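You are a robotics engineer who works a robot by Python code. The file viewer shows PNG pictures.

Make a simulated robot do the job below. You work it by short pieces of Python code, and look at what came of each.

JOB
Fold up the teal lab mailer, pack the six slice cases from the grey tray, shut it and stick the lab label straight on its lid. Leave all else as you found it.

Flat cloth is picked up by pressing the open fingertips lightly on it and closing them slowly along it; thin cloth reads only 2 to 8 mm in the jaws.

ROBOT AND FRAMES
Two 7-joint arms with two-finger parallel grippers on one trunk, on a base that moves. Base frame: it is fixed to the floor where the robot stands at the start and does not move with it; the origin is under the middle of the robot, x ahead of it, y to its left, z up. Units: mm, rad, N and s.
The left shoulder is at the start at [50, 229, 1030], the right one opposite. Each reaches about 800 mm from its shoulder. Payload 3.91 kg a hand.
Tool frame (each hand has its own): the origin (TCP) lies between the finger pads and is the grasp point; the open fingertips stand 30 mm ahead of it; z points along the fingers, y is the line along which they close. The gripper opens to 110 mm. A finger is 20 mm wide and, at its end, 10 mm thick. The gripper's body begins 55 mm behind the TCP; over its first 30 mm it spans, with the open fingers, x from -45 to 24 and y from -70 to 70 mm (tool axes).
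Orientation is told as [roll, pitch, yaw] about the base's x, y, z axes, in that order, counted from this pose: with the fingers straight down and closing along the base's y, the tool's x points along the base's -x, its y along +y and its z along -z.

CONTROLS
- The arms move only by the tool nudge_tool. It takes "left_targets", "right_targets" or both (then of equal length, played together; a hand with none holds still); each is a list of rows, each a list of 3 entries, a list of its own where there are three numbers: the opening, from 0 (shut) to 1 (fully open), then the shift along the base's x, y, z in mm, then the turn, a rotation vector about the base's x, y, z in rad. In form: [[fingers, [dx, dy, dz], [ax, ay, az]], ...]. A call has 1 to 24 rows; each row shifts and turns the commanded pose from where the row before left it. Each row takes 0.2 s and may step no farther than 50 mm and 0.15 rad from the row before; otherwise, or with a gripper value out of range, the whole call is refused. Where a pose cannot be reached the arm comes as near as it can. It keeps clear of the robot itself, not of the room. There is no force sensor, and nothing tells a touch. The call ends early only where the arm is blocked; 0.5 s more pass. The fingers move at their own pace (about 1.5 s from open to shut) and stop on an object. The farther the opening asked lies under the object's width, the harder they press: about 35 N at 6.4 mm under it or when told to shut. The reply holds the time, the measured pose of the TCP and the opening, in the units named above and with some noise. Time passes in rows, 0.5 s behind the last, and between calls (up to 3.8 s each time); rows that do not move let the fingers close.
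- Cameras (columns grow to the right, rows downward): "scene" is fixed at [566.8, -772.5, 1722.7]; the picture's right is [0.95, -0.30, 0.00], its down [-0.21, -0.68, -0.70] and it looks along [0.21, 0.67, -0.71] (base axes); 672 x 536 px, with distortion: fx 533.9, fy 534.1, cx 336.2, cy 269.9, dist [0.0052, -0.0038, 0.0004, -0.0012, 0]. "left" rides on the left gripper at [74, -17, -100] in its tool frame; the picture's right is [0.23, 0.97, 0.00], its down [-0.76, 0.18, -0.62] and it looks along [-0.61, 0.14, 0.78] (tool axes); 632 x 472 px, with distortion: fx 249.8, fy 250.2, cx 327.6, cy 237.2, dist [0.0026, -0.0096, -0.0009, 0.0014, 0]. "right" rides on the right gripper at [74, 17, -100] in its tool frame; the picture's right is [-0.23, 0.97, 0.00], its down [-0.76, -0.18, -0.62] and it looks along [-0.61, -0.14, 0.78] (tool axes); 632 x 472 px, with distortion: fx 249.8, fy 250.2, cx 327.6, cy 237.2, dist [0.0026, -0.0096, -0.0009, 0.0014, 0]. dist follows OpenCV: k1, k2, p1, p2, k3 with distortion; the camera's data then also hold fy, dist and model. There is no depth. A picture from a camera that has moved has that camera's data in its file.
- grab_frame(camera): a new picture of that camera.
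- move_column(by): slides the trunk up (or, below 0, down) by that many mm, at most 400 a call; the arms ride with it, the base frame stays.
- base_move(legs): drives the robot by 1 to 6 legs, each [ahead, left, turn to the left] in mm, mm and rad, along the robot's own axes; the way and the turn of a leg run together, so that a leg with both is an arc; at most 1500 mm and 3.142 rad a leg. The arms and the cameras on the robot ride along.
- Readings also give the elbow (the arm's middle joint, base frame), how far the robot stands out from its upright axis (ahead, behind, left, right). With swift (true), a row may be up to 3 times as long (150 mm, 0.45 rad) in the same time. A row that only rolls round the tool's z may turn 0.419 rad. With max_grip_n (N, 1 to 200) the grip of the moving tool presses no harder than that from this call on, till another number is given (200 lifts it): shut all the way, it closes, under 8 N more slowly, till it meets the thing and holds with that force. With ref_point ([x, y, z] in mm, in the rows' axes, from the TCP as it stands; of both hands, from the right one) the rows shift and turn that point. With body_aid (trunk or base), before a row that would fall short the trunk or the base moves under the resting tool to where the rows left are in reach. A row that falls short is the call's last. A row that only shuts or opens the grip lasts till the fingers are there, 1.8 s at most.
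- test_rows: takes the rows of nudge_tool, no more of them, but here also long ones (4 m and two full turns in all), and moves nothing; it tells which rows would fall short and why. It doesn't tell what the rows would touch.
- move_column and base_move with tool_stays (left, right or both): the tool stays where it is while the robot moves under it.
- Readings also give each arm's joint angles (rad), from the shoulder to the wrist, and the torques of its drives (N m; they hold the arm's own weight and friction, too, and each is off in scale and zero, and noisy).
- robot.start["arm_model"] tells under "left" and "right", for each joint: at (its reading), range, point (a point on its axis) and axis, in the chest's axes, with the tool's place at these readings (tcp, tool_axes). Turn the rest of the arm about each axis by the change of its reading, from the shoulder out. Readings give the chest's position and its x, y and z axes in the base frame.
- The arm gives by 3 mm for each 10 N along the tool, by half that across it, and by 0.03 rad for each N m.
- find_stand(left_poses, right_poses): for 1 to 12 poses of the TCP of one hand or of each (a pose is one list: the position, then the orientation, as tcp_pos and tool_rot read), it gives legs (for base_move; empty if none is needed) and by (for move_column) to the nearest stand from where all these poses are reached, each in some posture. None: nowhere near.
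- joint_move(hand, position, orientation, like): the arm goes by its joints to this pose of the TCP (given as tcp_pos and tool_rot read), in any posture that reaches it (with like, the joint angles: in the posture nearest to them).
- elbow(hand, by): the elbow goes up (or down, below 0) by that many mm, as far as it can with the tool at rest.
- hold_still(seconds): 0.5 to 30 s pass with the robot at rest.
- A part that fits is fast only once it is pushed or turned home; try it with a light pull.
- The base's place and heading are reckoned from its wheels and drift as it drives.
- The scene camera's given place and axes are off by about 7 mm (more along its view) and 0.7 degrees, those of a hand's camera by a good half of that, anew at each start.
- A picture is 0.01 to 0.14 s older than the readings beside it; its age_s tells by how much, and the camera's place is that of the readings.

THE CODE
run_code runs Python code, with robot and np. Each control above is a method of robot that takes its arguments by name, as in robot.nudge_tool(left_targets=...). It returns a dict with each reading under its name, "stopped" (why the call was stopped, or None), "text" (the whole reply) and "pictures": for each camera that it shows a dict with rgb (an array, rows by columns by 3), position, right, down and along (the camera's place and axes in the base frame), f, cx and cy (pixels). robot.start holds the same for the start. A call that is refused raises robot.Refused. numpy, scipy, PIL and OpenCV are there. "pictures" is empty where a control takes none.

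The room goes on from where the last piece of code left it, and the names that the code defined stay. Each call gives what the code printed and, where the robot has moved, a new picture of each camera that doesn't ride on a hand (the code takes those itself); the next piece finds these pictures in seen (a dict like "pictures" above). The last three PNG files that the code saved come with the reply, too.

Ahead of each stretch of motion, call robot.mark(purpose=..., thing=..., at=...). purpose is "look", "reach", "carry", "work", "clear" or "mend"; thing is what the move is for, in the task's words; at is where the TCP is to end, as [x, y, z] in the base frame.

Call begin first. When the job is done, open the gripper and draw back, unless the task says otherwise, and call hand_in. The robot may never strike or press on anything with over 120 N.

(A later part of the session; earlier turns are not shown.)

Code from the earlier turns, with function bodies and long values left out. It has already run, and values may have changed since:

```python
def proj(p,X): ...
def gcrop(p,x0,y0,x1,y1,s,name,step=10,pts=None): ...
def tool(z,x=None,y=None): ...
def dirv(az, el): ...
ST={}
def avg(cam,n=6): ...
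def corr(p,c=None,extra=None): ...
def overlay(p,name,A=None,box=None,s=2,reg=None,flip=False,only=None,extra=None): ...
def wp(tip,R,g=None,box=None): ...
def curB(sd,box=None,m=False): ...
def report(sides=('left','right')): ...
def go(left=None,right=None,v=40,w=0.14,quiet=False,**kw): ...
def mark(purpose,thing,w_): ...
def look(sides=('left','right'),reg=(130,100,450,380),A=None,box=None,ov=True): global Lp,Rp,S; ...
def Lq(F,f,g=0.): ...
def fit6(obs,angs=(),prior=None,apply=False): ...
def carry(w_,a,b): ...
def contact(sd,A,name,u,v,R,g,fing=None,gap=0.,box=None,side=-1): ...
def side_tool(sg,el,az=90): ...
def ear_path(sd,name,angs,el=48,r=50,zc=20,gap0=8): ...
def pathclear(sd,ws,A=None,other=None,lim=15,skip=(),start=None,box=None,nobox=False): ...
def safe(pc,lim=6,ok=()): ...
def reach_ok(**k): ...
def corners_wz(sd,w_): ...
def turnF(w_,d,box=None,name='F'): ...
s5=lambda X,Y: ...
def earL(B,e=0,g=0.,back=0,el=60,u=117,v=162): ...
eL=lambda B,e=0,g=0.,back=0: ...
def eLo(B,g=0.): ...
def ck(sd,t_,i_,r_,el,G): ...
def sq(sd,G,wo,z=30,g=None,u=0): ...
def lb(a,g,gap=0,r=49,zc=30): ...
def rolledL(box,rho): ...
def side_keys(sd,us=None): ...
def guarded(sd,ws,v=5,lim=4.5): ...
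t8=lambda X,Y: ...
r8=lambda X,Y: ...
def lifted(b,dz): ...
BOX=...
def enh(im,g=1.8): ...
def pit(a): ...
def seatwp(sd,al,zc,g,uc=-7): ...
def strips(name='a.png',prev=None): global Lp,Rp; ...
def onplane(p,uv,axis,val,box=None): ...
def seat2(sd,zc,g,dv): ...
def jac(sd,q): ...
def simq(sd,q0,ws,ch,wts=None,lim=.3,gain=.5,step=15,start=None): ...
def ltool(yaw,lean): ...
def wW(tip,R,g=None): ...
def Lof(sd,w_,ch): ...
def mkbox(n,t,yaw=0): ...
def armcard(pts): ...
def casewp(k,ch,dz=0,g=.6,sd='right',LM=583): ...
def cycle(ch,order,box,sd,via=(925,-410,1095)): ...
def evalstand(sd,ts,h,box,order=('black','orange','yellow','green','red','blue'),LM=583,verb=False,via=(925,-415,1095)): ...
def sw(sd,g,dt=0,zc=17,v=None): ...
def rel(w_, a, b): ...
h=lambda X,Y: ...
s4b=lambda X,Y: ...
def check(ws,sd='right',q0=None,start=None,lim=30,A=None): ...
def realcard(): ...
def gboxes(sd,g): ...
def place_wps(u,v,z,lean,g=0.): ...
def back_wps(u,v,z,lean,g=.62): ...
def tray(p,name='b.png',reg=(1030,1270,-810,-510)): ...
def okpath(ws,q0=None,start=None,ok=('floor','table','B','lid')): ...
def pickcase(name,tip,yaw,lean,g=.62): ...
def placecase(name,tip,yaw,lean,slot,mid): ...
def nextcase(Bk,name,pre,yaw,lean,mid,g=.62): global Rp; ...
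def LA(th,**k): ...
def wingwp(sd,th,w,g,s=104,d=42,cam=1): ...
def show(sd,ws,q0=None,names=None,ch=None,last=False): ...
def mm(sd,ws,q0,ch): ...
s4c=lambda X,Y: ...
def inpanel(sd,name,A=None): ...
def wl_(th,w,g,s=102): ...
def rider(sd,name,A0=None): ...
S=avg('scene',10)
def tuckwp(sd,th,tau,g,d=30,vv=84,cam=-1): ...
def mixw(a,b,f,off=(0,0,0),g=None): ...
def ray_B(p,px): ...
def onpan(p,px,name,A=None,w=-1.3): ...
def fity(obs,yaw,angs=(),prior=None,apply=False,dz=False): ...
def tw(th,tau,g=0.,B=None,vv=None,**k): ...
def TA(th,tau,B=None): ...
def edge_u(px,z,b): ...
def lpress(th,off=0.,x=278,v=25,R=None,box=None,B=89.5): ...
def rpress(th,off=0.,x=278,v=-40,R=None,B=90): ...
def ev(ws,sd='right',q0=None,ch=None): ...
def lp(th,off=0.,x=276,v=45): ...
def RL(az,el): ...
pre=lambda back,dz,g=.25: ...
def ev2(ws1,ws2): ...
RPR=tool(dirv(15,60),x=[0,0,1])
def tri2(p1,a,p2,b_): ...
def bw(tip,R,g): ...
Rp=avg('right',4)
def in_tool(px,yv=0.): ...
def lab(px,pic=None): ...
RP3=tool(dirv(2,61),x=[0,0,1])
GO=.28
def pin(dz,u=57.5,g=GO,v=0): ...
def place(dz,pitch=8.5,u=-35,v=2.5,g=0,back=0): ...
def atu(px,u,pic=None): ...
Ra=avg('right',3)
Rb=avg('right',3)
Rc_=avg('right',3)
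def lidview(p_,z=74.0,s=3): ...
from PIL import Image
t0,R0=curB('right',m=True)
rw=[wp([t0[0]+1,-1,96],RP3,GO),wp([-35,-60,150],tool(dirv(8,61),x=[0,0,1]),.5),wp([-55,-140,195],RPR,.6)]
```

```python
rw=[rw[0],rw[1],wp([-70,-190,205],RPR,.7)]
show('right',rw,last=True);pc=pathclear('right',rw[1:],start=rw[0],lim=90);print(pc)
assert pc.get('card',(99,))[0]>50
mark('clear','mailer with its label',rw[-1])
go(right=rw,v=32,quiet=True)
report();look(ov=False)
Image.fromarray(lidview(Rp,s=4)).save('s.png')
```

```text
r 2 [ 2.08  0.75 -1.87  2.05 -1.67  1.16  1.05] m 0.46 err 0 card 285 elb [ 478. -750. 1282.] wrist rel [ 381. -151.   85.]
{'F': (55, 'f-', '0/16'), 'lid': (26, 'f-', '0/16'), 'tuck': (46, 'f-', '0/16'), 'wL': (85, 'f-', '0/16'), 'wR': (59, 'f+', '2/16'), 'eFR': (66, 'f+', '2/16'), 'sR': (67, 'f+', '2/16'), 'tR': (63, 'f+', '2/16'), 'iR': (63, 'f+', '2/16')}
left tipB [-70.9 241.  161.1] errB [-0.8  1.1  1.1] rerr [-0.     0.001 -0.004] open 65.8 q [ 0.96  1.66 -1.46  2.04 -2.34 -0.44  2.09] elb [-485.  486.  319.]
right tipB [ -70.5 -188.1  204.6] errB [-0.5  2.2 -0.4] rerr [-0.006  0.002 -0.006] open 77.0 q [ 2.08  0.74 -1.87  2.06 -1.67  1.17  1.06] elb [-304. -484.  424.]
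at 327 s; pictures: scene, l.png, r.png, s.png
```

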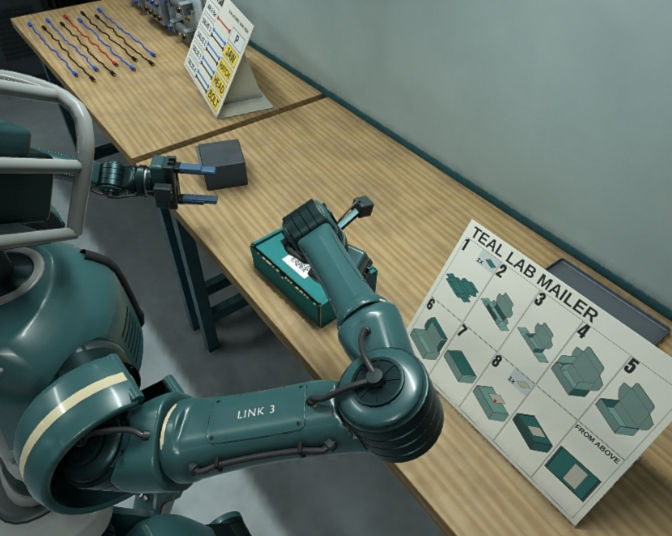

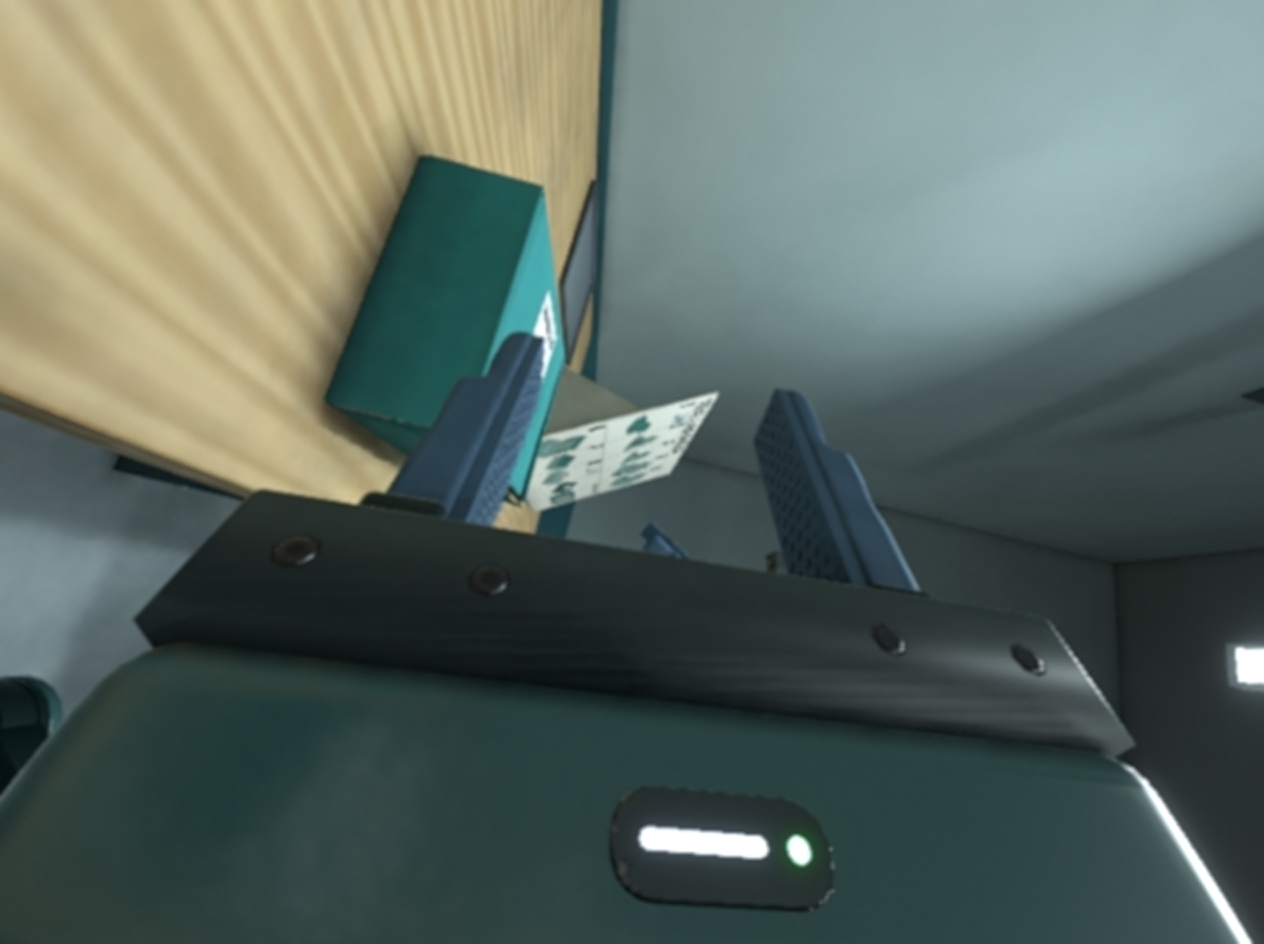

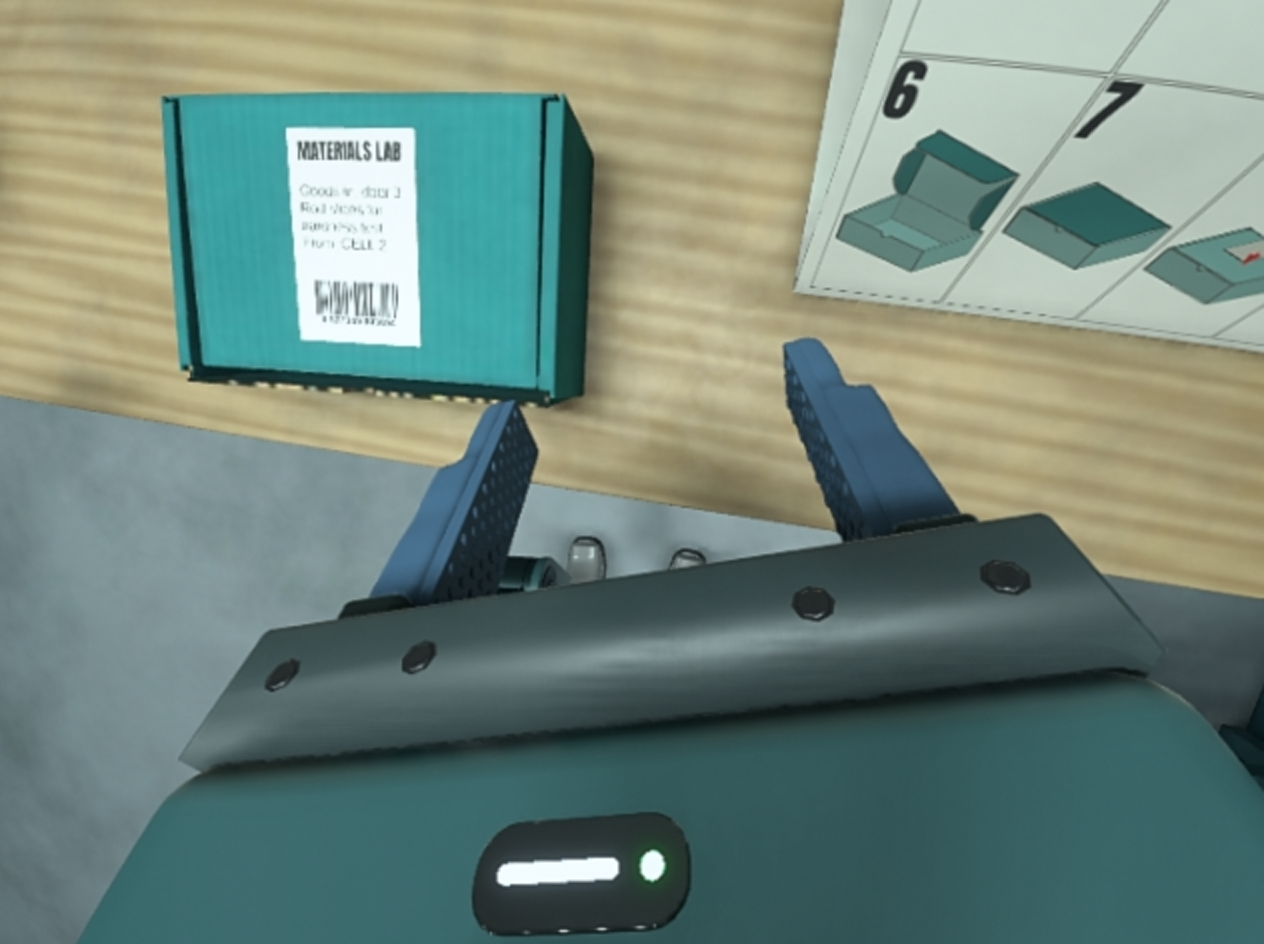

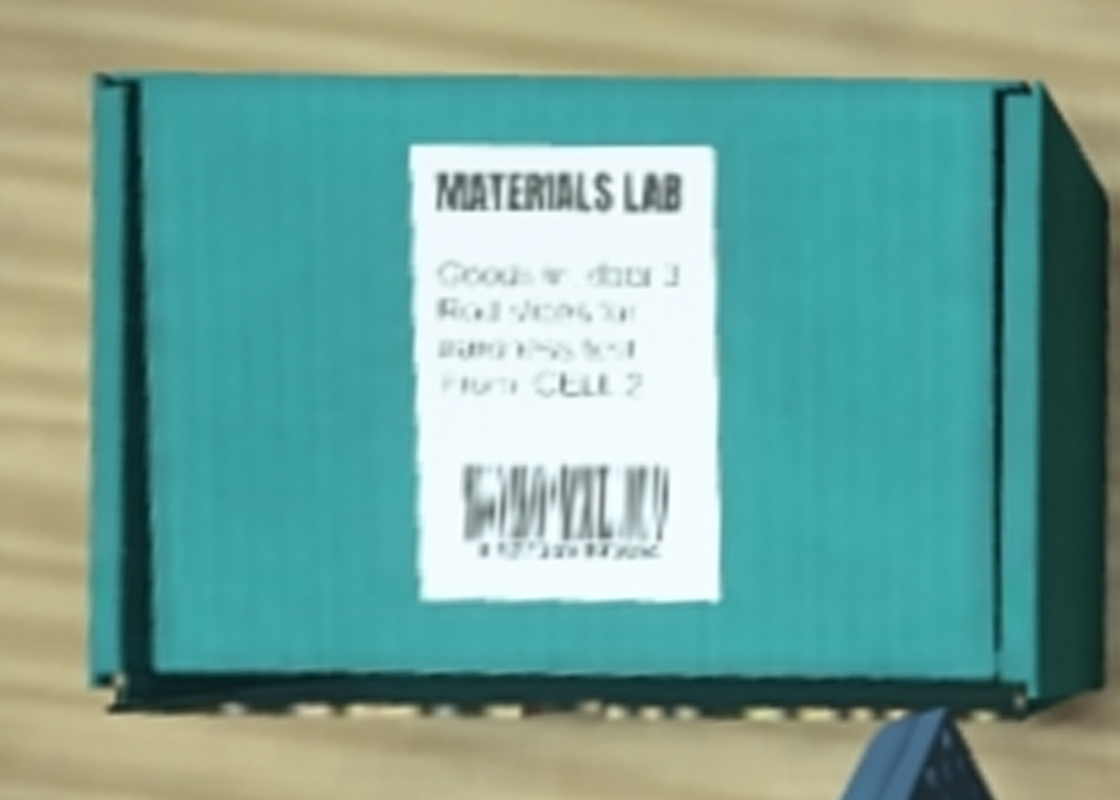

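```python
s0=np.asarray(robot.start['pictures']['scene']['rgb']).astype(np.uint8);s1=np.asarray(S['rgb']).astype(np.uint8)
Image.fromarray(np.hstack([s0,s1])).save('a.png')
gcrop(S,460,350,640,520,6,'b.png')
Image.fromarray(np.clip(np.abs(s0.astype(int)-s1.astype(int))*3,0,255).astype(np.uint8)).resize((1344,1072)).save('c.png')
```

```text
at 327 s; pictures: a.png, b.png, c.png
```

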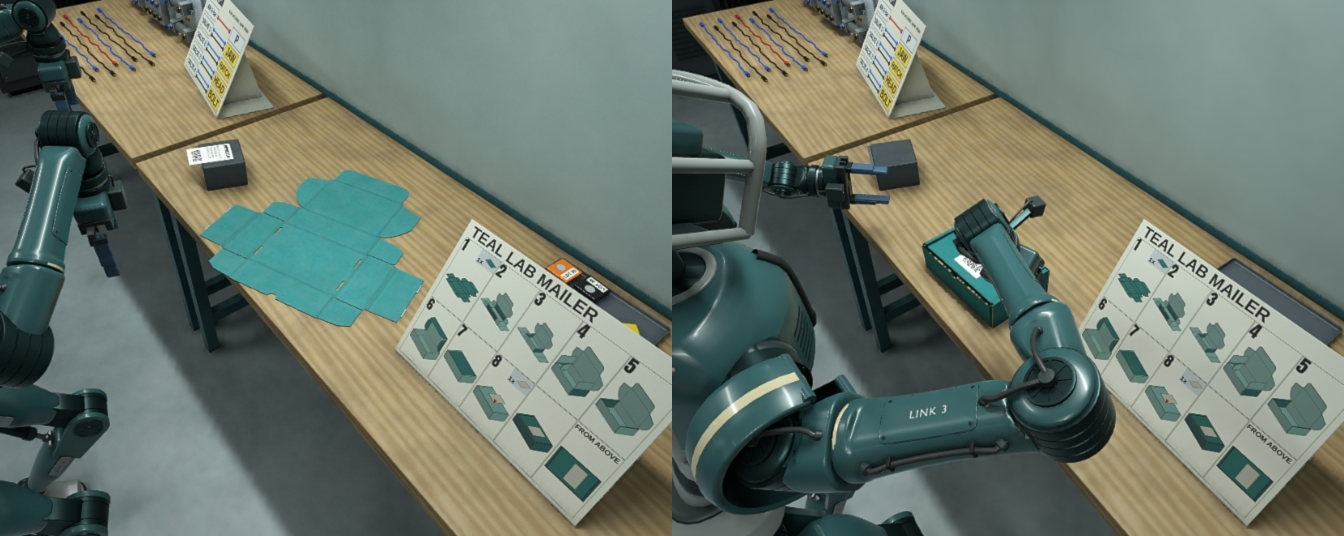

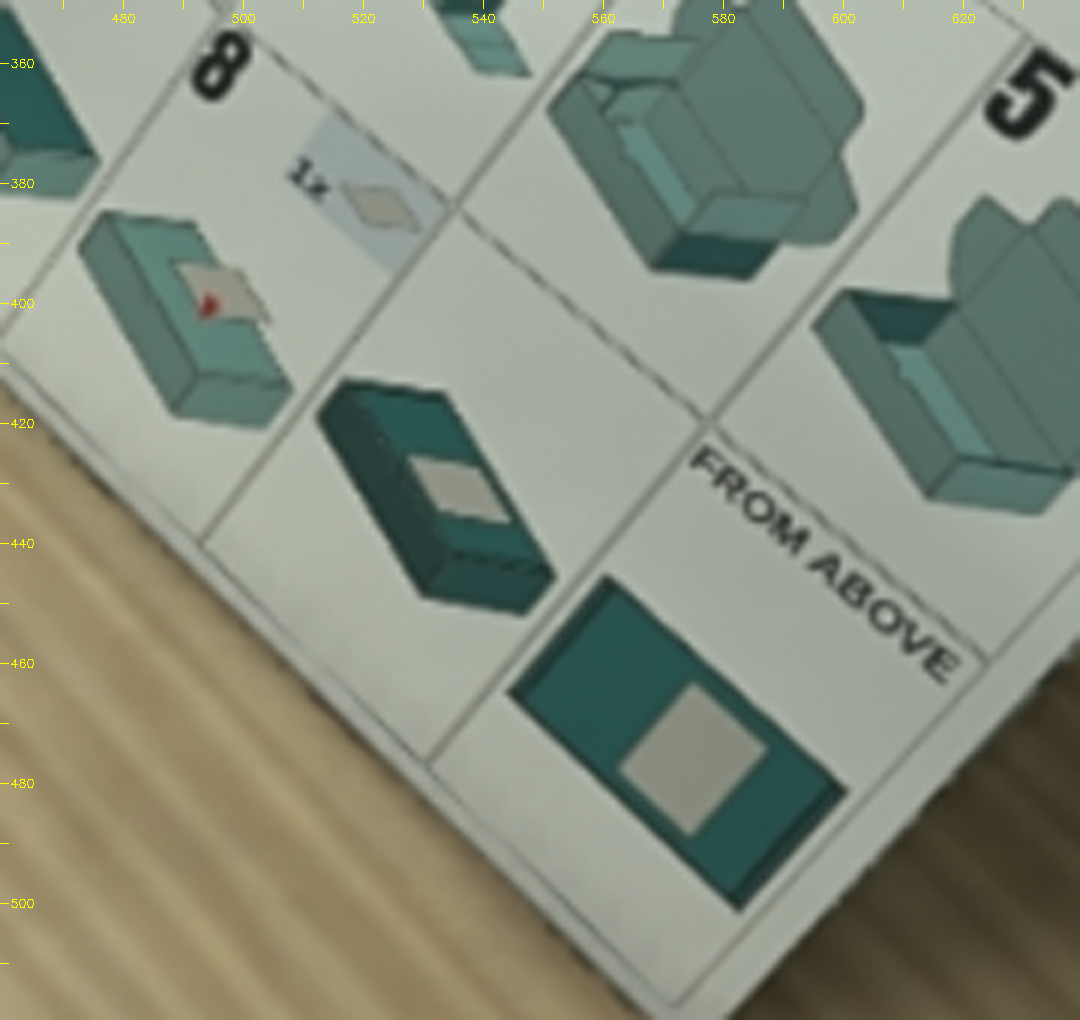

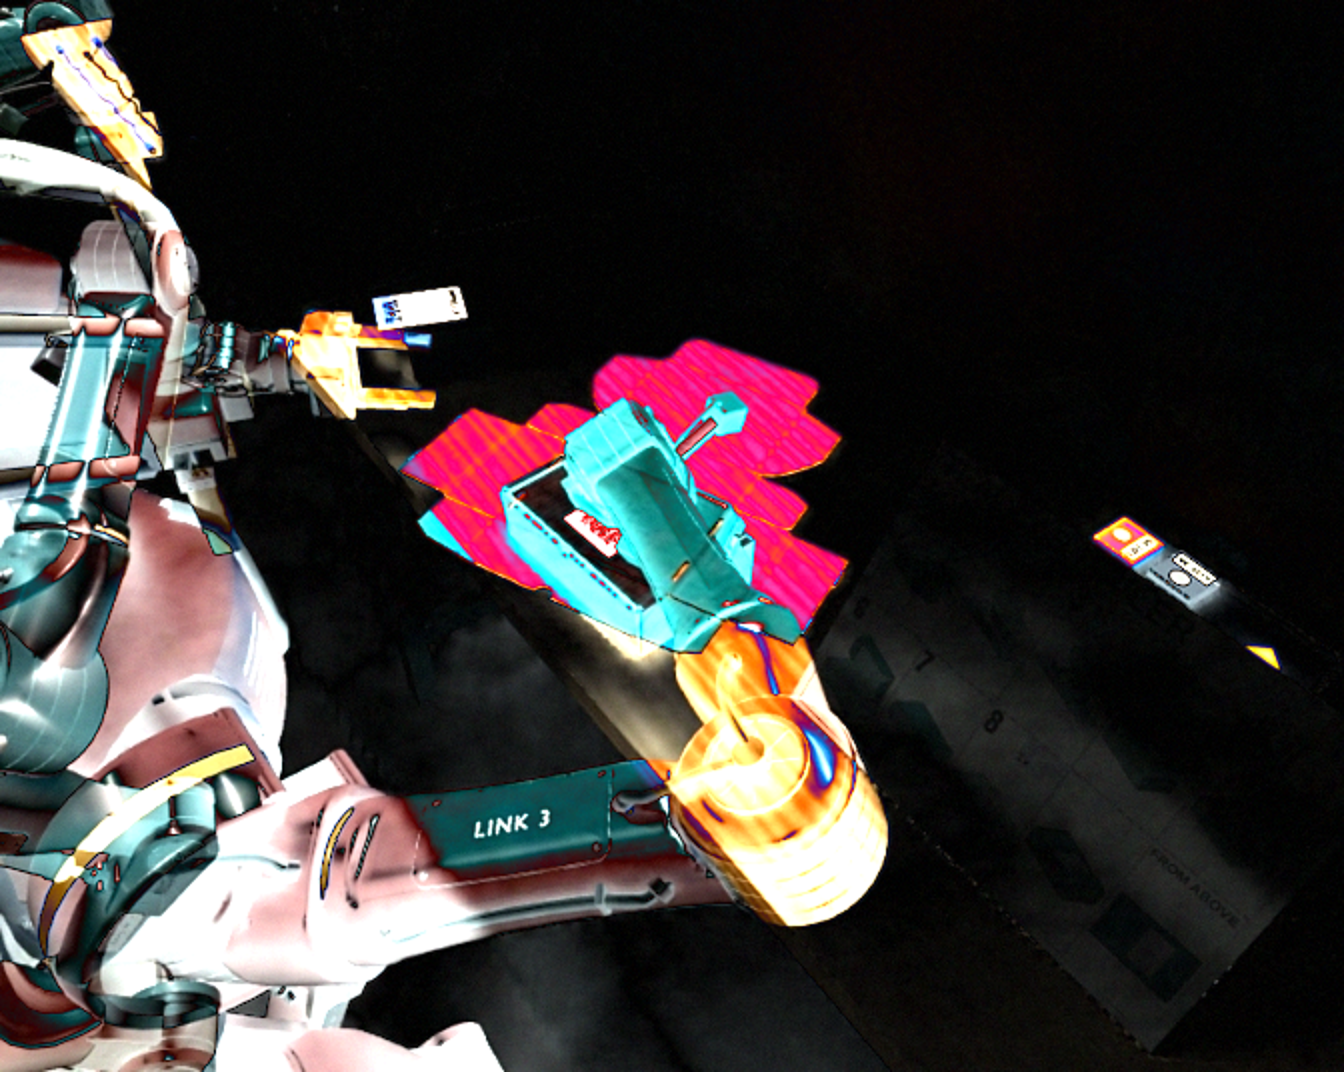

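Request:
hand_in()

```text
Handed in.
```

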